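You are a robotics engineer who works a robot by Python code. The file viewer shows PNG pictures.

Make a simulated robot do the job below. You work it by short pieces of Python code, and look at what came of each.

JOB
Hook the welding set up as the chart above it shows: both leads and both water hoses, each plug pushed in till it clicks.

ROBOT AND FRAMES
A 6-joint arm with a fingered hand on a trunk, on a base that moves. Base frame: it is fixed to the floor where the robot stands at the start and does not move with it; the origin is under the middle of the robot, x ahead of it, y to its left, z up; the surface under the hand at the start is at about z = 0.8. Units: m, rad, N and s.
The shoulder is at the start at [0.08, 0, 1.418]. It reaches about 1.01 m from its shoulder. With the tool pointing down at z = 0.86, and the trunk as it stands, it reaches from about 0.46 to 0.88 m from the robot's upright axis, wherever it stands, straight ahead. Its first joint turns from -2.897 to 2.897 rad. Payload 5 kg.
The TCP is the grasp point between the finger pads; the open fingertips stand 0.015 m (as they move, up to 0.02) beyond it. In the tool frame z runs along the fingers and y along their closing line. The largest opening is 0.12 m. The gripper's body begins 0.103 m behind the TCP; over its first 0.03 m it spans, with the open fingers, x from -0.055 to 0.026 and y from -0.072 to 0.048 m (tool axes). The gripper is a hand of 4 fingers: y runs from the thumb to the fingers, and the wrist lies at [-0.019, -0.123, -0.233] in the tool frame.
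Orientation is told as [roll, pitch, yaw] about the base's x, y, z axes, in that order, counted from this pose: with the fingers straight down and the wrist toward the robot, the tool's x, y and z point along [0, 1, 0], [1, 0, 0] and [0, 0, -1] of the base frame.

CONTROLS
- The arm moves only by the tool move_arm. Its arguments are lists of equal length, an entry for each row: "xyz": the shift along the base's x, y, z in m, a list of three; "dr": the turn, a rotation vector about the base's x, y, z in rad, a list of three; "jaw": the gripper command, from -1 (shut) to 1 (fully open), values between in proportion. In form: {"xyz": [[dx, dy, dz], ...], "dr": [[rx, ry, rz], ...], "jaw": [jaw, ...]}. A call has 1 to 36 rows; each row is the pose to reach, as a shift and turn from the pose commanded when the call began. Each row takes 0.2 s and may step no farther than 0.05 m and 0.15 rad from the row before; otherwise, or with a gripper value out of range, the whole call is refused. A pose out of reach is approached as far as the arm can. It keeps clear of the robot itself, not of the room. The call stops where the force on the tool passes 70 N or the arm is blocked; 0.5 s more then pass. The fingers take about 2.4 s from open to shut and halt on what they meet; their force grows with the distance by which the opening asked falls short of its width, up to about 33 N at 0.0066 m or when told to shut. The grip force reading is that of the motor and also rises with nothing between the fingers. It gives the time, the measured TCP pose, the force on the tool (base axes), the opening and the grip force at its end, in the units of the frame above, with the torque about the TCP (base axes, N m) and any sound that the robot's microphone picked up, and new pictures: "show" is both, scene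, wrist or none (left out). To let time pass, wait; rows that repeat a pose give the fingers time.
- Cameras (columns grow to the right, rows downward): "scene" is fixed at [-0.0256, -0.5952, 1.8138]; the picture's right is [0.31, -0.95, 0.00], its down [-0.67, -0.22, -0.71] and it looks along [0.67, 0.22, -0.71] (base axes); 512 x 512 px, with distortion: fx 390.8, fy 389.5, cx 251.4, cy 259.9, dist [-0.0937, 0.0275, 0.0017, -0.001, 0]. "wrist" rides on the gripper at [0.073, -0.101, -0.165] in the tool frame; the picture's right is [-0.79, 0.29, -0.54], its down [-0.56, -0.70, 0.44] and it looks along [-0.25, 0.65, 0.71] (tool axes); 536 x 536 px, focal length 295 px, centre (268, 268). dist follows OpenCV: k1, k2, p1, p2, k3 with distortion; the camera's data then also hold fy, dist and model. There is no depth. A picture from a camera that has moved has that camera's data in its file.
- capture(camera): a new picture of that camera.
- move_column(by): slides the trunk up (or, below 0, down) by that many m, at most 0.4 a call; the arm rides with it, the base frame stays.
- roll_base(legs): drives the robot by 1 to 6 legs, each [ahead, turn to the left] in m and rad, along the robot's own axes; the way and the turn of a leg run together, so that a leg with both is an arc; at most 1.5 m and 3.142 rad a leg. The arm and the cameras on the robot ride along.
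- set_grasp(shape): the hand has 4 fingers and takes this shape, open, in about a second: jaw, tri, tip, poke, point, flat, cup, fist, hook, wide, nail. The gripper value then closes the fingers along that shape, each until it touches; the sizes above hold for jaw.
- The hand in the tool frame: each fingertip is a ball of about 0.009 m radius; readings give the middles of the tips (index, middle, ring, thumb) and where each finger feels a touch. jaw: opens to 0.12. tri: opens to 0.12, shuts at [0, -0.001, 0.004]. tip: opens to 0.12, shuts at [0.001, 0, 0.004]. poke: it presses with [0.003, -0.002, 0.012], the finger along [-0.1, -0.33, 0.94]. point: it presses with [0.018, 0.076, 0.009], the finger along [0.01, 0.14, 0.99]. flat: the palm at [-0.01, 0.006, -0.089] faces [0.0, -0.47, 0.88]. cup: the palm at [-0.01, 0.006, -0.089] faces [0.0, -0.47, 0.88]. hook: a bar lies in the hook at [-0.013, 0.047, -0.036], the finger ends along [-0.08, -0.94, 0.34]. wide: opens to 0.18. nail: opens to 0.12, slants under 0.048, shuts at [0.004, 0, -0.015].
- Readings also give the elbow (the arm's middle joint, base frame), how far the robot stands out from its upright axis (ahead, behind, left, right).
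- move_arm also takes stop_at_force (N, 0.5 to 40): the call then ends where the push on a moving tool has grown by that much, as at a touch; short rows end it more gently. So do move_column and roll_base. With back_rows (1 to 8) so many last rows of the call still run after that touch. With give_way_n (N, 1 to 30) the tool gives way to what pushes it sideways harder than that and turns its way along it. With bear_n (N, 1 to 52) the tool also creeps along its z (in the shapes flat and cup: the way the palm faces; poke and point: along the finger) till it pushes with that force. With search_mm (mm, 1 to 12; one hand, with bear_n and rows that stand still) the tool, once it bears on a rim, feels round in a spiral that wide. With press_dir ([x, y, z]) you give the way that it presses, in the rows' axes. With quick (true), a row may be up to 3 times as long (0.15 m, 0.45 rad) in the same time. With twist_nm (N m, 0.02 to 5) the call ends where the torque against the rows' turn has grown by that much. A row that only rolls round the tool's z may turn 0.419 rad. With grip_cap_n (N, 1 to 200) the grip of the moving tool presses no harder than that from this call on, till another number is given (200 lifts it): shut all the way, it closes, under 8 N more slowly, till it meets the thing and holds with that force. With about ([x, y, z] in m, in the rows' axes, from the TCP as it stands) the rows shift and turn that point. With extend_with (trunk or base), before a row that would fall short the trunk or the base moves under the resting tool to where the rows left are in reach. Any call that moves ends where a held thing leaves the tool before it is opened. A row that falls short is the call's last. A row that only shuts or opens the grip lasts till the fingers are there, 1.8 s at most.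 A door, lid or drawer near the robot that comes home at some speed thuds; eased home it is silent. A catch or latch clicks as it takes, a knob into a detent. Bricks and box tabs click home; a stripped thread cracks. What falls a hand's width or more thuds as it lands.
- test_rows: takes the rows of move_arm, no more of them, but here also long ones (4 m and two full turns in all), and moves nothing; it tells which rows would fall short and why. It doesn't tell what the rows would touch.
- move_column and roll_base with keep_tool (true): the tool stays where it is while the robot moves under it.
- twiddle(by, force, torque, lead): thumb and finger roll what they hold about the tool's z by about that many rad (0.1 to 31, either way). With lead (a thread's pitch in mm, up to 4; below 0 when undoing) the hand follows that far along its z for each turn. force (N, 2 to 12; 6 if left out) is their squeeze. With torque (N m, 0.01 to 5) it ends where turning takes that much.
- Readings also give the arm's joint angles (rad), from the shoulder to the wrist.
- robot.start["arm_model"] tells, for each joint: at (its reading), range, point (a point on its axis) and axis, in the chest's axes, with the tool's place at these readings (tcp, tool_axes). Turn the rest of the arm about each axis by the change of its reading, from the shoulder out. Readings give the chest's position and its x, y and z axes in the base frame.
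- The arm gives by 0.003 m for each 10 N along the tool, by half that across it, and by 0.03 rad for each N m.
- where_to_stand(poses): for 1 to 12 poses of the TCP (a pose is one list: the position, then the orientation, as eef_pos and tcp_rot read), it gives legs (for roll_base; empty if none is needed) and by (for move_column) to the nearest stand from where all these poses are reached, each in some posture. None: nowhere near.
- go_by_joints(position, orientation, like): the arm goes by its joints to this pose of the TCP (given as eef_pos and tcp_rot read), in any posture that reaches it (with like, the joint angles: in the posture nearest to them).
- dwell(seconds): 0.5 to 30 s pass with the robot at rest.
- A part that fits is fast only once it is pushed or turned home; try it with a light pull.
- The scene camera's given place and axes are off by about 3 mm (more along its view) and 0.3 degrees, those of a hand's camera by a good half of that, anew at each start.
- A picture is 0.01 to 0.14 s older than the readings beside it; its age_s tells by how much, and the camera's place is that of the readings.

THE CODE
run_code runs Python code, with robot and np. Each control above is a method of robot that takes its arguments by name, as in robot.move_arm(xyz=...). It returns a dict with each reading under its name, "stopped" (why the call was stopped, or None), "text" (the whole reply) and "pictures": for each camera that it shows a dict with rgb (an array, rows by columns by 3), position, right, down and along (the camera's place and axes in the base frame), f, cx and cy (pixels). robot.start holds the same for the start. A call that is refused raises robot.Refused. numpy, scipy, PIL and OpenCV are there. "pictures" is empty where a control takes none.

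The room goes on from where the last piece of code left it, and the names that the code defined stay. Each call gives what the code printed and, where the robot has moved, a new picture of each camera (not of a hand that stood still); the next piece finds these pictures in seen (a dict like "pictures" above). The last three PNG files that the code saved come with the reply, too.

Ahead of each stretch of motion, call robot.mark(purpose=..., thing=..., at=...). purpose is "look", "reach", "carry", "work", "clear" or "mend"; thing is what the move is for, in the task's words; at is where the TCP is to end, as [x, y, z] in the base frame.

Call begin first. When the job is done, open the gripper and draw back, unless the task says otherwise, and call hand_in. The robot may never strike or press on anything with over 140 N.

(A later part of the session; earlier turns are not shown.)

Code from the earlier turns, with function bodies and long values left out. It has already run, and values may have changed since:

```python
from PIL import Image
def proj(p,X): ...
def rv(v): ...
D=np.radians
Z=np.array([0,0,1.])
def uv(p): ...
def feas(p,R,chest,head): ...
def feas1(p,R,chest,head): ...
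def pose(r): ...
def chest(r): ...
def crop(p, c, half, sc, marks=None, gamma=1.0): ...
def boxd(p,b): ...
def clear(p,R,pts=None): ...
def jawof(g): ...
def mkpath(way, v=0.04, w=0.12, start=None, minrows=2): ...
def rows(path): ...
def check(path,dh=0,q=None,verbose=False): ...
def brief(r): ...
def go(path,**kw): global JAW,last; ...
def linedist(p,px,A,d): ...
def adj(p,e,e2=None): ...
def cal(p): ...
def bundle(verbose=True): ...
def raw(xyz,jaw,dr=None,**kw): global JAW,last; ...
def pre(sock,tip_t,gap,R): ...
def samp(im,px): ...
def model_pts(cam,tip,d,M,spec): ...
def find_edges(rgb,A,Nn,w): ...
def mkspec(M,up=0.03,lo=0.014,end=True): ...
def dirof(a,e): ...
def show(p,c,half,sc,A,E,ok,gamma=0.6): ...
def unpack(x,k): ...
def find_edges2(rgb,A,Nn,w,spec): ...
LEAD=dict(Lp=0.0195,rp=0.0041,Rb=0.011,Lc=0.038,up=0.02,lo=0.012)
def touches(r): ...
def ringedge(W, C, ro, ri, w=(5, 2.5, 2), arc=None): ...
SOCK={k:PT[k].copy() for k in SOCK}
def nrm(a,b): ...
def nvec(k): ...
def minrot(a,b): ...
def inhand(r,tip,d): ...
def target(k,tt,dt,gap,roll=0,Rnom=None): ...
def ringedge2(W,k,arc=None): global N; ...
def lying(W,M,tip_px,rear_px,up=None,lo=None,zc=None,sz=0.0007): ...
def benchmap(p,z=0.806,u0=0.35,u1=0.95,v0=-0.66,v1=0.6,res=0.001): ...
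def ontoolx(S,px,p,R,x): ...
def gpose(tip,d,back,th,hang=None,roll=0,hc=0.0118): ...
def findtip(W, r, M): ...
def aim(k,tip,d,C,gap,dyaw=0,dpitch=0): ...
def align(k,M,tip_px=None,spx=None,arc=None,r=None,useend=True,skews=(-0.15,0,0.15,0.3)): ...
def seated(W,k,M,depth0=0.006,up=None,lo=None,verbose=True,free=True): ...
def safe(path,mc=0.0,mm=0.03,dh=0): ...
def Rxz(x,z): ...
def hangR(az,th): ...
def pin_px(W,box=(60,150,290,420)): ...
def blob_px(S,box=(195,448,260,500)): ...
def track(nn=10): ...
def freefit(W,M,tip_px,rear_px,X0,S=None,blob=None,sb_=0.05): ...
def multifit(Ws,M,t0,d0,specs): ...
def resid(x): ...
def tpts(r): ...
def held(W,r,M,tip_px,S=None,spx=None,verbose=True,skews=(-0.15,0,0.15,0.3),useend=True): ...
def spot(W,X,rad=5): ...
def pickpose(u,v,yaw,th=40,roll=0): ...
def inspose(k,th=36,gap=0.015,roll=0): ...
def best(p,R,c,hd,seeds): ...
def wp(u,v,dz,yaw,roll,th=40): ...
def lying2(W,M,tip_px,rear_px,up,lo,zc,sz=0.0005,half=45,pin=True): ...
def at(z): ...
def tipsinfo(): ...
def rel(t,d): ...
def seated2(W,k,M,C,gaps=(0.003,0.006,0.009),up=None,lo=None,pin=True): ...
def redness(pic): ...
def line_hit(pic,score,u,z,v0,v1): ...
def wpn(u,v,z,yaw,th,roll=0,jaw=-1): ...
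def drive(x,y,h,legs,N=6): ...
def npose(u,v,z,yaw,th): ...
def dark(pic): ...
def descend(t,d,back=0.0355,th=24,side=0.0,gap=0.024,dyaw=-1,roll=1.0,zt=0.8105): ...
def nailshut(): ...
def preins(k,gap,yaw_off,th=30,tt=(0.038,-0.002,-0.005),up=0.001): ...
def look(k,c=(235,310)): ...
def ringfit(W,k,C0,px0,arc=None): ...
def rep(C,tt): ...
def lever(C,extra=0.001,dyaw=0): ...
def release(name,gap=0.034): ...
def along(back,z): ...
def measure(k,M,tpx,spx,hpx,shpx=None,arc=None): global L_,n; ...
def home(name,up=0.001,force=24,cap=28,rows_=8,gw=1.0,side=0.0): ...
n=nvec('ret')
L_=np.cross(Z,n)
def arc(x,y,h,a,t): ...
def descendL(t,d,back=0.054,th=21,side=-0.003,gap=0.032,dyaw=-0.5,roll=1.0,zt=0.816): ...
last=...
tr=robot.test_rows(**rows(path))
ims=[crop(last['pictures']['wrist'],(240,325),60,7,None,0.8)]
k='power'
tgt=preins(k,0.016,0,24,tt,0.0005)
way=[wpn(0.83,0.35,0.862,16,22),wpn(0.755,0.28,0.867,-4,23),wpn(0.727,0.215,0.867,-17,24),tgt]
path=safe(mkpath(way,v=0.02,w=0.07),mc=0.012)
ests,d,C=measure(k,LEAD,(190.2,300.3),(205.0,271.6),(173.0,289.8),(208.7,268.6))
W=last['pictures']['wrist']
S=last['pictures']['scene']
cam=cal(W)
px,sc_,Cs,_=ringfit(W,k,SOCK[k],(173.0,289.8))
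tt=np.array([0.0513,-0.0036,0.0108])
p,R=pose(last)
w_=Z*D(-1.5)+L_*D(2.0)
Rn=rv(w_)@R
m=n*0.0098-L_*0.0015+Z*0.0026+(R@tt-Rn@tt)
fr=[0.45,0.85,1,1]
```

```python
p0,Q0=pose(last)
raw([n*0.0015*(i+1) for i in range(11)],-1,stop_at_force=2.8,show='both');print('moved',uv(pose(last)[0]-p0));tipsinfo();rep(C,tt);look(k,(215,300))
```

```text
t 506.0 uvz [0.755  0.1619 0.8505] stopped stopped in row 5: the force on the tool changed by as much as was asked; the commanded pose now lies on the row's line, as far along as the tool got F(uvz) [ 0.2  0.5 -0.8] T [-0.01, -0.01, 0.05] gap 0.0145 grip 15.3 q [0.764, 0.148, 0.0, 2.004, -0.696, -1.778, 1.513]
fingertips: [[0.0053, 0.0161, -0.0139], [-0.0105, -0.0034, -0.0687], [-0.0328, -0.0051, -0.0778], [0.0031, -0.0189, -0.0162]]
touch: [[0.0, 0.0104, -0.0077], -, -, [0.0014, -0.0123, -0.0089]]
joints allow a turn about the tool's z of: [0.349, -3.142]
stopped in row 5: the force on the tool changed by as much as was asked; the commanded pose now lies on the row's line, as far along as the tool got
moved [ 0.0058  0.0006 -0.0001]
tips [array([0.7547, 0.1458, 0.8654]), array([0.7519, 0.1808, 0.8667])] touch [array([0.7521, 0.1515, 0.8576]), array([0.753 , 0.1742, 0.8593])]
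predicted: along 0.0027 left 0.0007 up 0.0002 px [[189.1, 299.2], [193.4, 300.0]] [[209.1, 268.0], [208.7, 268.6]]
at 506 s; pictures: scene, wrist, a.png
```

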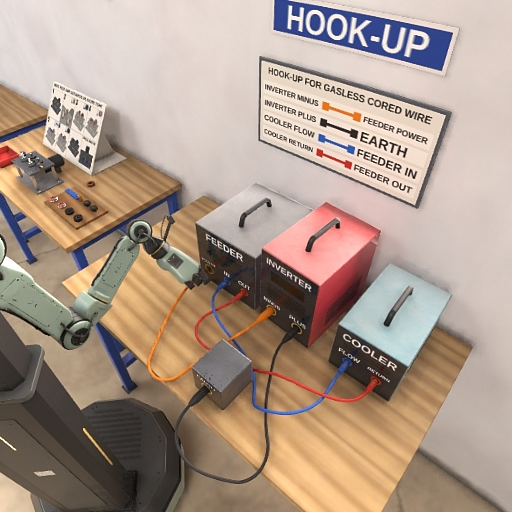

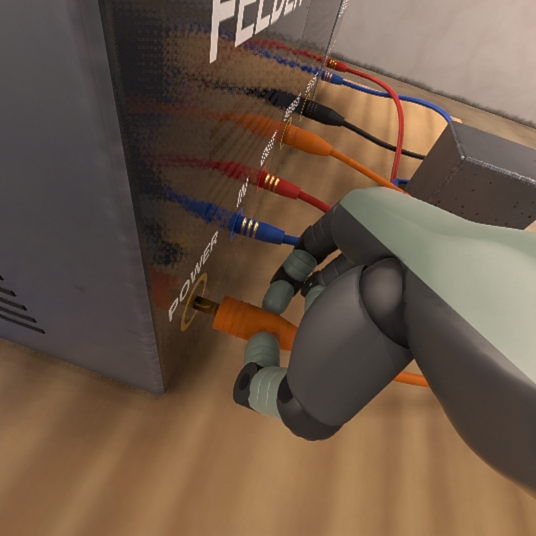

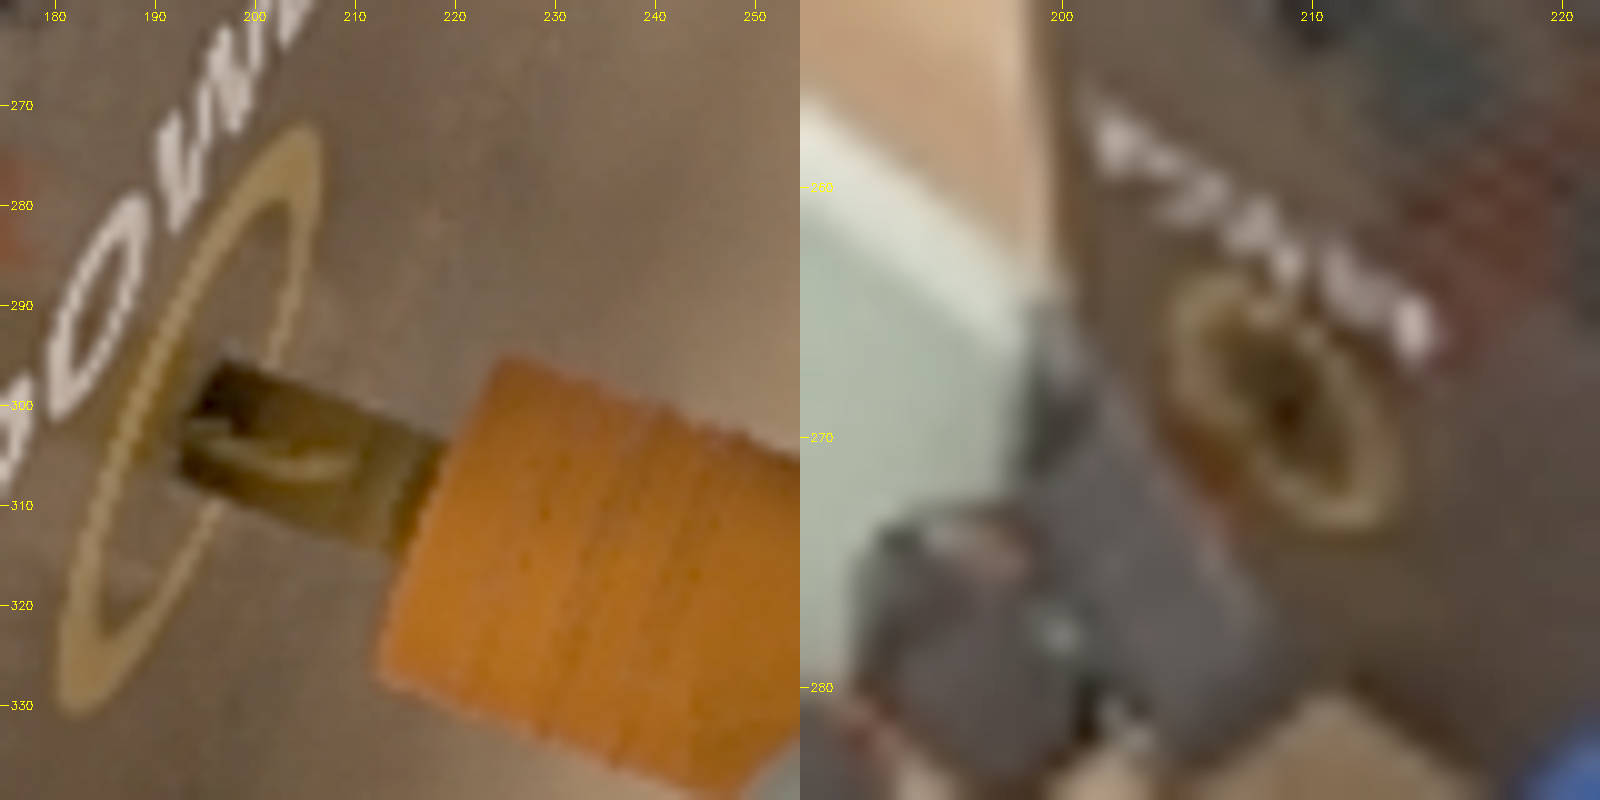

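```python
p0,Q0=pose(last)
raw([Z*0.0012]*7,-1,bear_n=14,press_dir=n.tolist(),grip_cap_n=22,give_way_n=1.5,show='both');print('moved',uv(pose(last)[0]-p0));tipsinfo();rep(C,tt);look(k,(235,310))
```

```text
t 507.7 uvz [0.7662 0.1604 0.8507] stopped None F(uvz) [-6.3 -2.  -1. ] T [-0.04, -0.02, 0.0] gap 0.0132 grip 22.4 q [0.77, 0.176, 0.0, 1.969, -0.696, -1.775, 1.515]
mean force: [-5.43, 0.53, -1.25]
fingertips: [[0.0046, 0.0171, -0.0125], [-0.0105, -0.0034, -0.0687], [-0.0328, -0.0051, -0.0778], [0.0017, -0.0194, -0.016]]
touch: [[-0.0001, 0.0102, -0.0068], -, -, [0.0003, -0.0116, -0.008]]
joints allow a turn about the tool's z of: [0.349, -3.142]
moved [ 0.0112 -0.0015  0.0002]
tips [array([0.7657, 0.1433, 0.864 ]), array([0.762 , 0.1798, 0.8662])] touch [array([0.7635, 0.1502, 0.857 ]), array([0.7636, 0.172 , 0.8583])]
predicted: along 0.0139 left -0.0012 up 0.0002 px [[189.6, 300.2], [208.6, 309.0]] [[211.9, 266.5], [208.7, 268.6]]
at 508 s; pictures: scene, wrist, a.png
```

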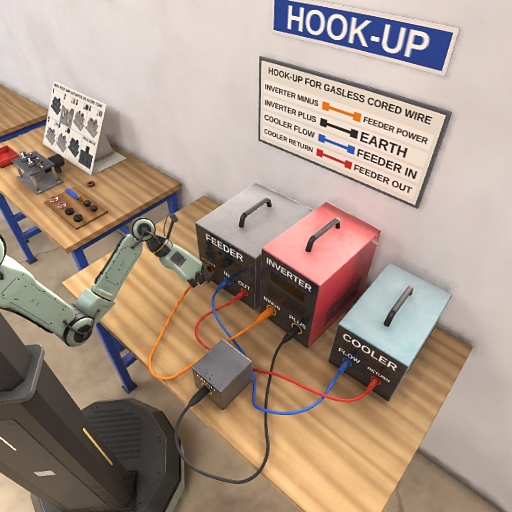

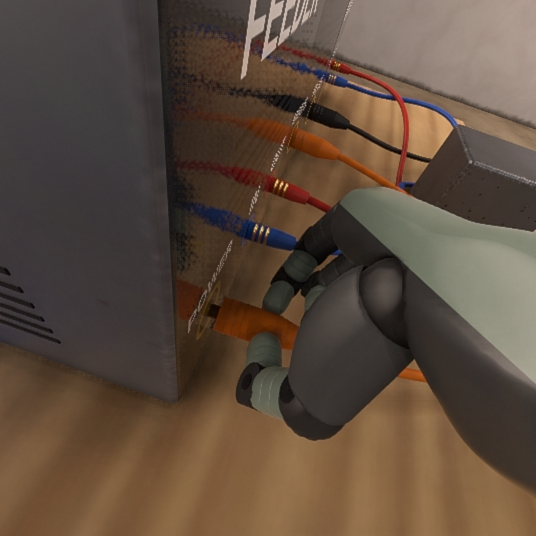

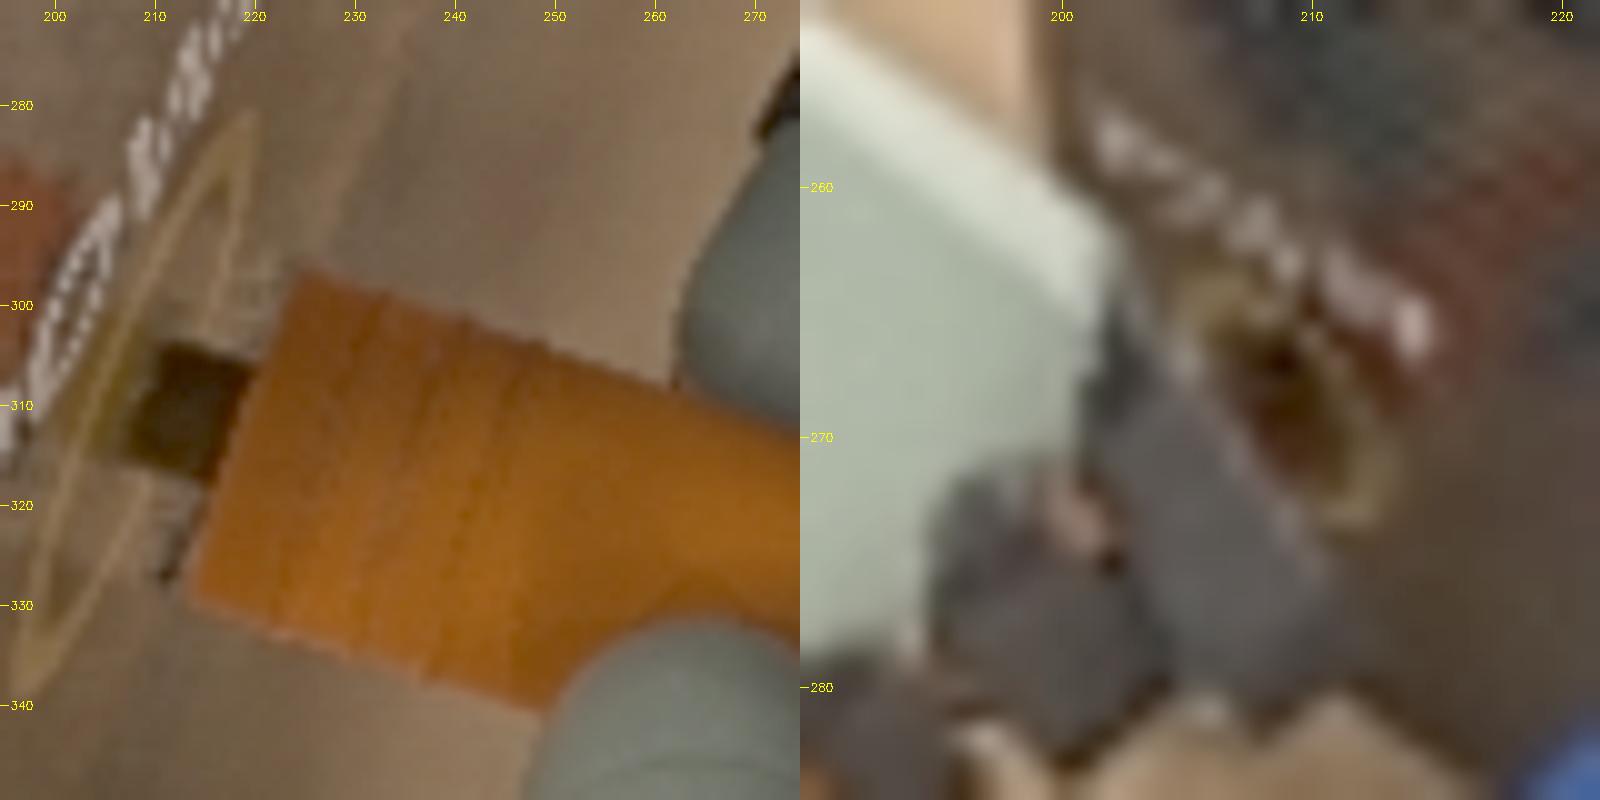

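```python
home("orange lead plug in FEEDER POWER",up=0.0012,force=30,cap=30,rows_=9,gw=1.5,side=0.0025)
```

```text
t 509.7 uvz [0.7788 0.1628 0.8526] stopped None F(uvz) [-22.8  -1.3  -0.9] T [-0.07, -0.2, -0.17] gap 0.0134 grip 30.1 q [0.768, 0.209, 0.0, 1.923, -0.696, -1.773, 1.543]
mean force: [-18.36, 6.2, -1.18]
fingertips: [[0.0055, 0.0157, -0.0153], [-0.0105, -0.0034, -0.0687], [-0.0328, -0.0051, -0.0778], [-0.0023, -0.0167, -0.0169]]
touch: [[0.0025, 0.0116, -0.0089], -, -, [-0.0049, -0.0102, -0.0099]]
joints allow a turn about the tool's z of: [0.349, -3.316]
heard: snap
tips [array([0.7777, 0.1471, 0.8687]), array([0.7707, 0.1797, 0.8675])] touch [array([0.7775, 0.1512, 0.8617]), array([0.7708, 0.1732, 0.86  ])]
moved [0.0126 0.0024 0.0019]
t 511.1 uvz [0.7759 0.1631 0.8521] stopped None F(uvz) [ 4.6 -1.7 -0.3] T [0.01, 0.04, -0.04] gap 0.0122 grip 18.5 q [0.764, 0.194, 0.0, 1.948, -0.698, -1.772, 1.524]
mean force: [0.55, -1.25, -1.32]
fingertips: [[0.0056, 0.0146, -0.0141], [-0.0105, -0.0034, -0.0687], [-0.0336, -0.0047, -0.0776], [0.0025, -0.019, -0.0159]]
touch: [[0.0047, 0.01, -0.008], -, -, [-0.0007, -0.0127, -0.0095]]
joints allow a turn about the tool's z of: [0.349, -3.142]
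moved [-0.0029  0.0003 -0.0005]
at 511 s; pictures: scene, wrist, a.png
```

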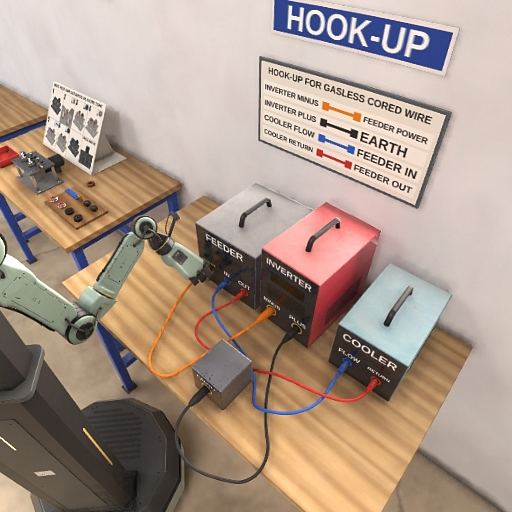

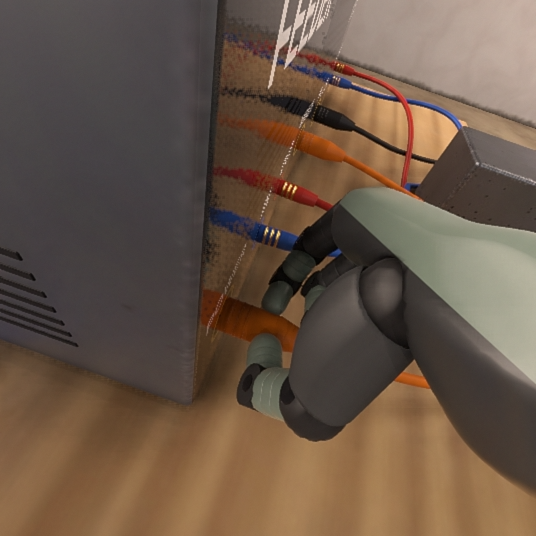

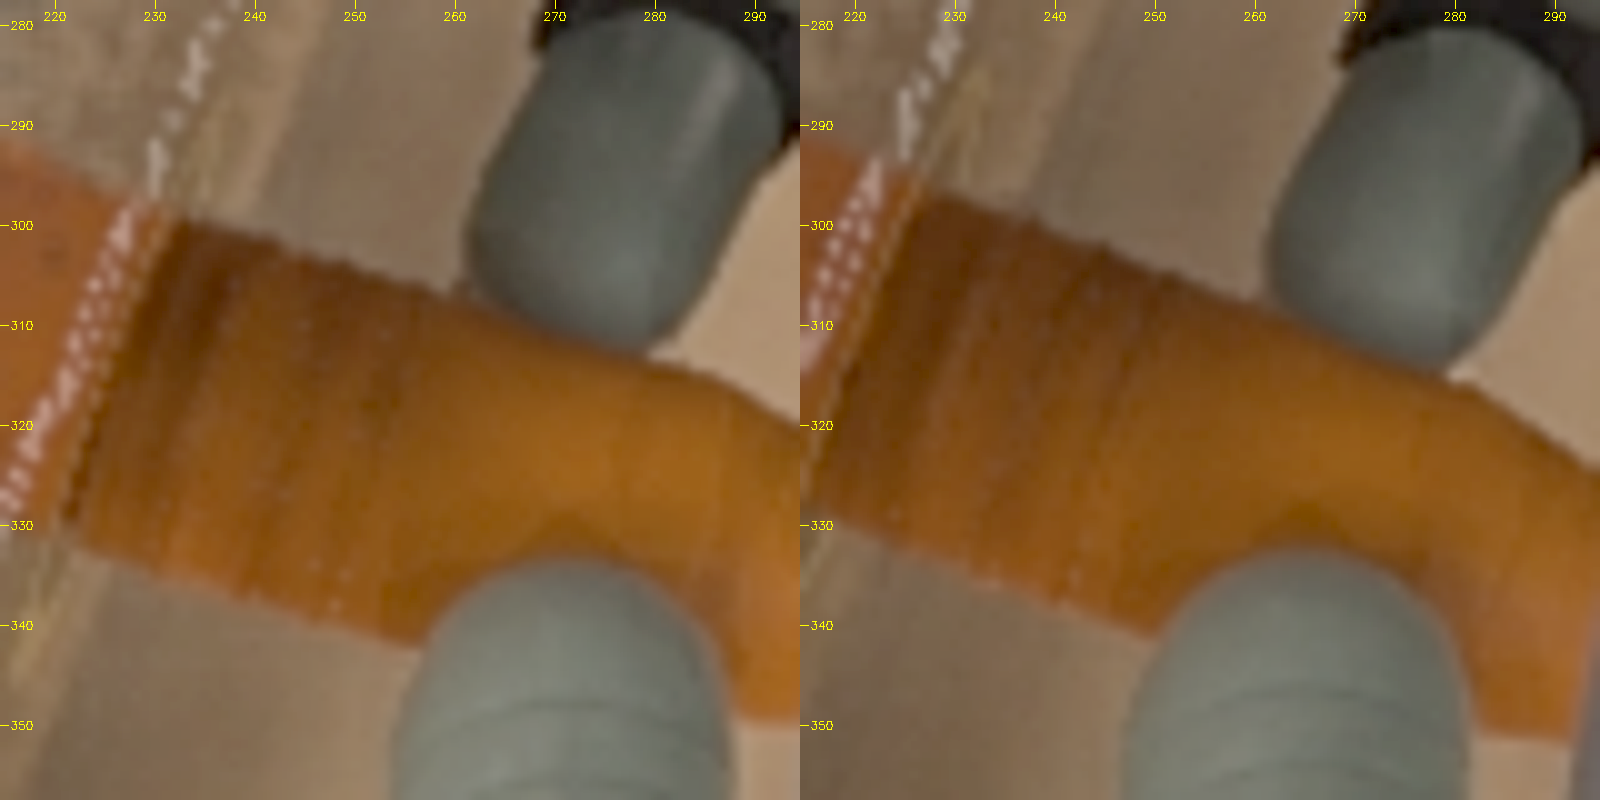

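```python
Wedge=last['pictures']['wrist']
release("orange lead plug in FEEDER POWER",gap=0.038)
way=[wpn(0.74,0.172,0.925,-24,23,0,jawof(0.05)),wpn(0.705,0.20,1.0,-24,23,0,jawof(0.10)),wpn(0.70,0.21,1.03,-24,23,0,1.0)]
path=safe(mkpath(way),mc=0.012)
tr=robot.test_rows(**rows(path));print(tr['text']);assert 'every row is in reach' in tr['text']
robot.mark(purpose="clear",thing="welding set",at=way[-1][0].tolist())
go(path,show='both')
raw([[0,0,0]],1.0,show='both') if last['finger_gap']<0.10 else None
S=last['pictures']['scene'];W=last['pictures']['wrist']
Image.fromarray(S['rgb']).resize((1024,1024),Image.LANCZOS).save('a.png')
ims=[crop(S,proj(cal(S),SOCK[k_]-nvec(k_)*0.015)[0],16,12,None,0.7) for k_ in ['power','in','out','minus','plus','flow','ret','earth']]
Image.fromarray(np.vstack([np.hstack(ims[:4]),np.hstack(ims[4:])])).save('b.png')
Image.fromarray(crop(Wedge,(310,150),110,5,None,0.7)).save('c.png')
```

```text
t 513.8 uvz [0.7665 0.1632 0.8672] stopped None F(uvz) [-1.  -0.4  0.4] T [-0.02, -0.02, -0.04] gap 0.0374 grip 0.0 q [0.766, 0.192, 0.0, 2.002, -0.702, -1.808, 1.484]
fingertips: [[0.0035, 0.0282, -0.0147], [-0.0108, -0.0051, -0.0556], [-0.033, -0.0079, -0.066], [0.0036, -0.0288, -0.0161]]
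joints allow a turn about the tool's z of: [0.175, -3.142]
rows 6 ikerr 0.0472 margin 0.00 clear (np.float64(0.046), 'idx', 'feeder') q end [ 0.62  0.21  2.37 -0.9  -2.01  1.27]
Traceback (most recent call last):
  File "code222", line 4, in <module>
    path=safe(mkpath(way),mc=0.012)
  File "code54", line 8, in safe
    assert em<0.002 and m>=mm and worst[0]>=mc,'path not safe'
           ^^^^^^^^^^^^^^^^^^^^^^^^^^^^^^^^^^^
AssertionError: path not safe
at 514 s; pictures: scene, wrist
```

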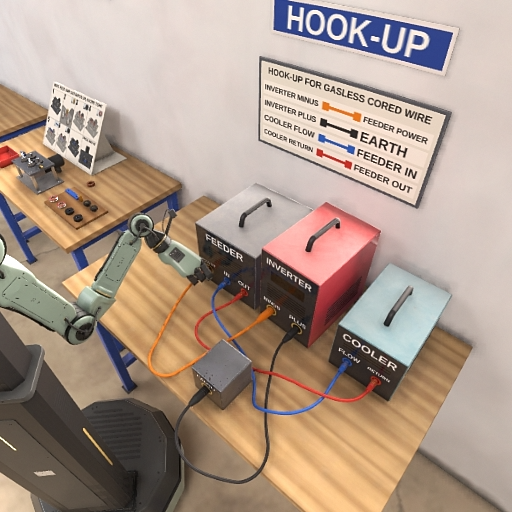

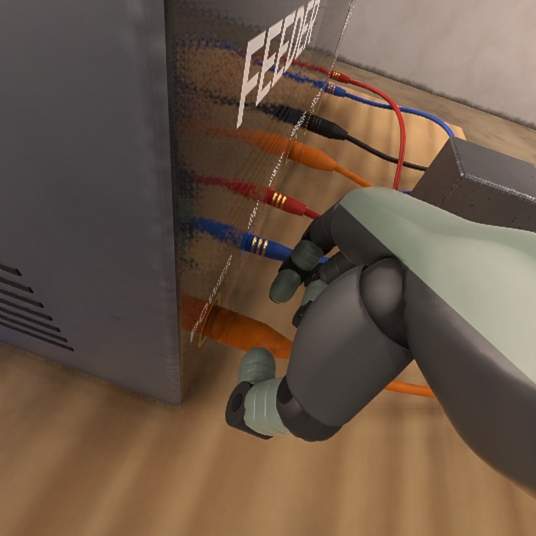

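```python
way=[wpn(0.735,0.175,0.912,-24,30,0,jawof(0.045)),wpn(0.695,0.20,0.935,-24,40,0,jawof(0.075))]
path=safe(mkpath(way,v=0.025,w=0.08),mc=0.012)
tr=robot.test_rows(**rows(path));print(tr['text']);assert 'every row is in reach' in tr['text']
robot.mark(purpose="clear",thing="welding set",at=(way[-1][0]+Z*0.15).tolist())
P,Q,J,p0,Q0=path;J=J.copy();J[-2:]=[0.6,1.0]
go((P,Q,J,p0,Q0))
last=robot.move_column(by=0.15);brief(last)
S=robot.capture(camera='scene')['pictures']['scene'];W=robot.capture(camera='wrist')['pictures']['wrist']
Image.fromarray(S['rgb']).resize((1024,1024),Image.LANCZOS).save('a.png')
ims=[crop(S,proj(cal(S),SOCK[k_]-nvec(k_)*0.015)[0],16,12,None,0.7) for k_ in ['power','in','out','minus','plus','flow','ret','earth']]
Image.fromarray(np.vstack([np.hstack(ims[:4]),np.hstack(ims[4:])])).save('b.png')
Image.fromarray(crop(Wedge,(310,150),110,5,None,0.7)).save('c.png')
```

```text
rows 5 ikerr 0.0000 margin 0.20 clear (np.float64(0.046), 'idx', 'feeder') q end [ 0.61 -0.06  2.34 -0.8  -1.71  1.7 ]
every row is in reach
fingertips at the last pose, as now bent (base frame): [[0.705, -0.127, 0.935], [0.685, -0.082, 0.958], [0.665, -0.069, 0.952], [0.728, -0.075, 0.936]]
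t 515.3 uvz [0.7022 0.1985 0.9199] stopped None F(uvz) [ 0.2 -0.5  0.2] T [-0.01, -0.01, -0.03] gap 0.0662 grip 0.0 q [0.609, -0.052, 0.0, 2.34, -0.798, -1.714, 1.7]
fingertips: [[0.0003, 0.0442, 0.0033], [-0.0108, -0.0051, -0.0556], [-0.0336, -0.0082, -0.0643], [-0.001, -0.0462, 0.0006]]
joints allow a turn about the tool's z of: [0.349, -0.873]
t 517.8 uvz [0.7027 0.1979 1.0708] stopped None F(uvz) [0.7 0.4 0.4] T [-0.01, 0.04, -0.02] gap 0.1158 grip 0.0 q [0.611, -0.049, 0.0, 2.342, -0.796, -1.717, 1.693]
fingertips: [[0.001, 0.0672, 0.0032], [-0.0108, -0.0051, -0.0556], [-0.0336, -0.0082, -0.0643], [-0.0001, -0.0701, 0.0033]]
at 518 s; pictures: scene, wrist, a.png, b.png, c.png
```

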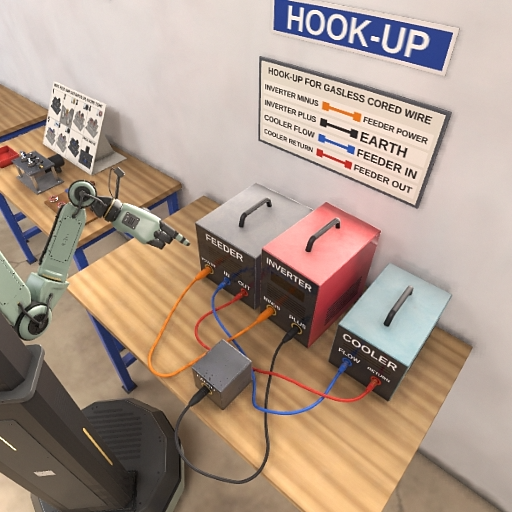

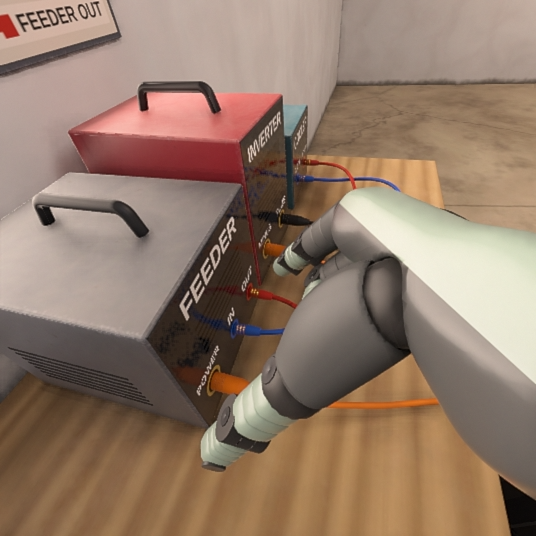

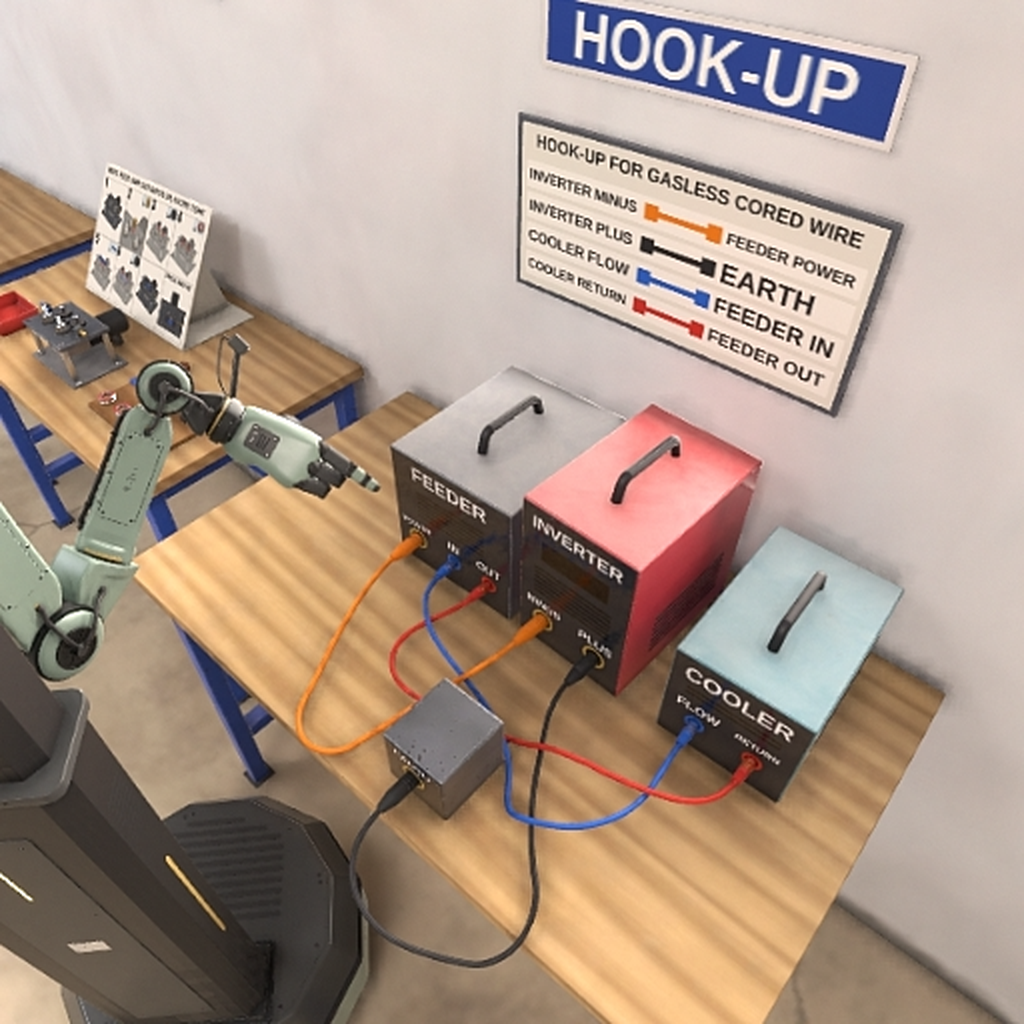

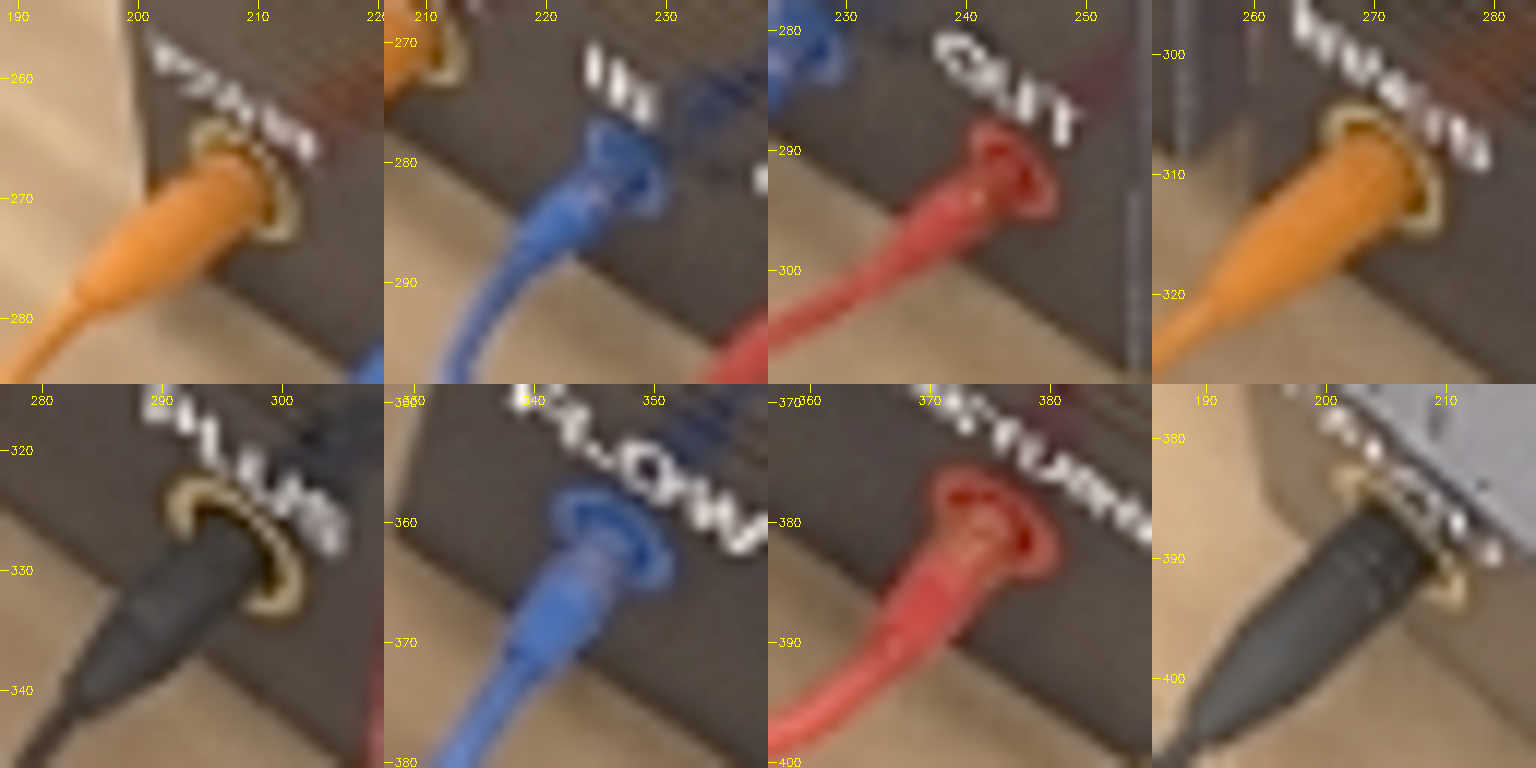

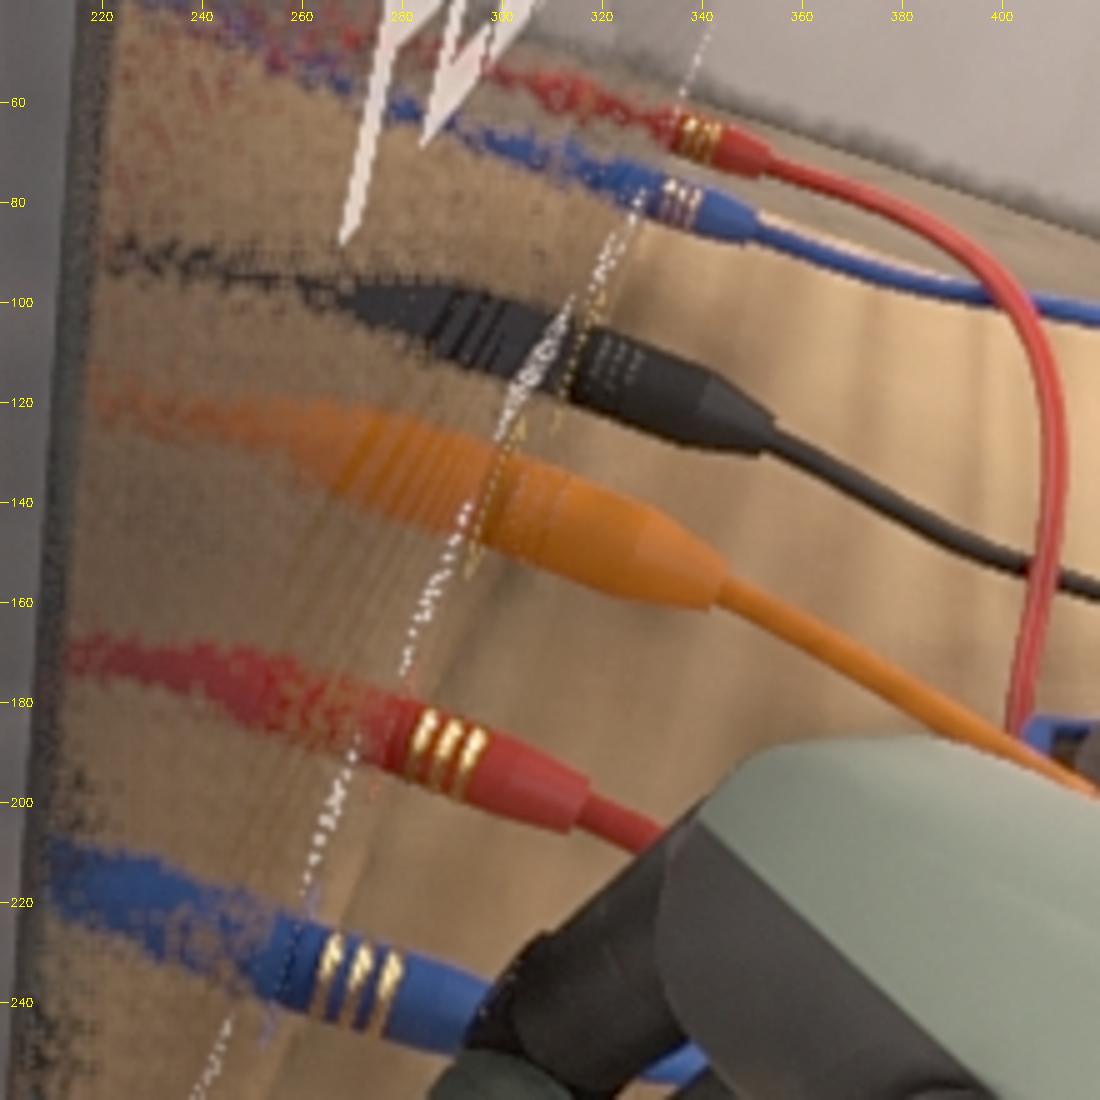

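```python
S0_=robot.start['pictures']['scene']
a=S0_['rgb'].astype(np.float32);b=S['rgb'].astype(np.float32)
Image.fromarray(np.hstack([S0_['rgb'],S['rgb'],np.clip(np.abs(a-b*a.mean()/b.mean())*3,0,255).astype(np.uint8)])).save('a.png')
```

```text
at 518 s; pictures: a.png
```

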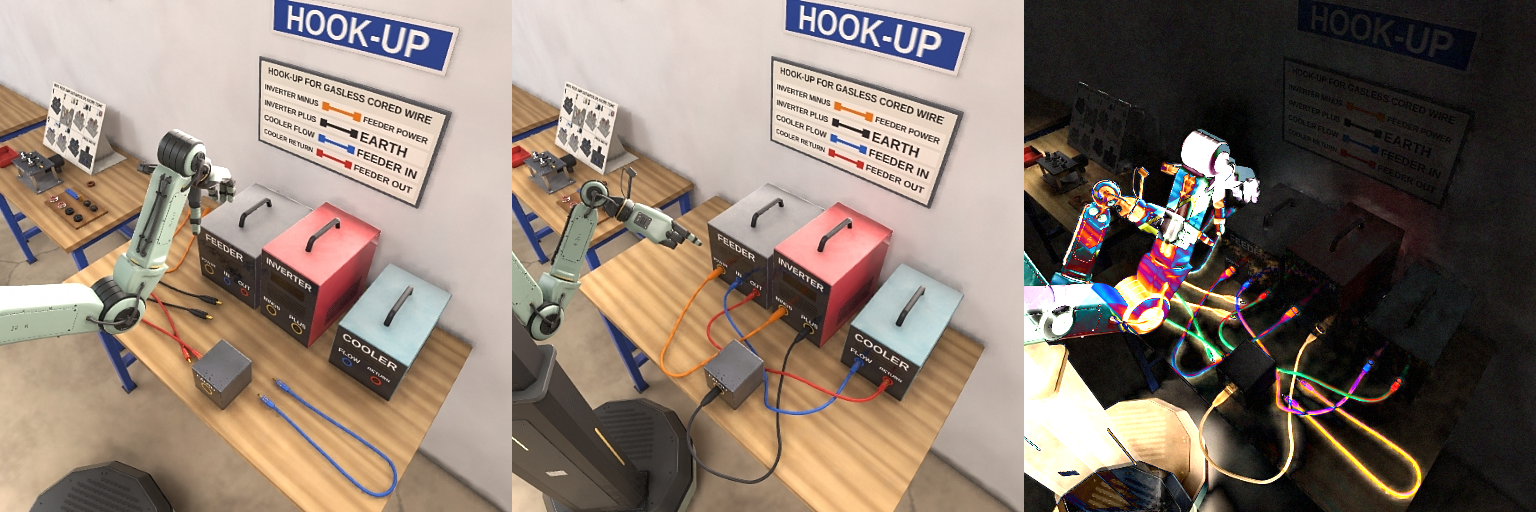

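Request:
hand_in()

```text
Handed in.
```

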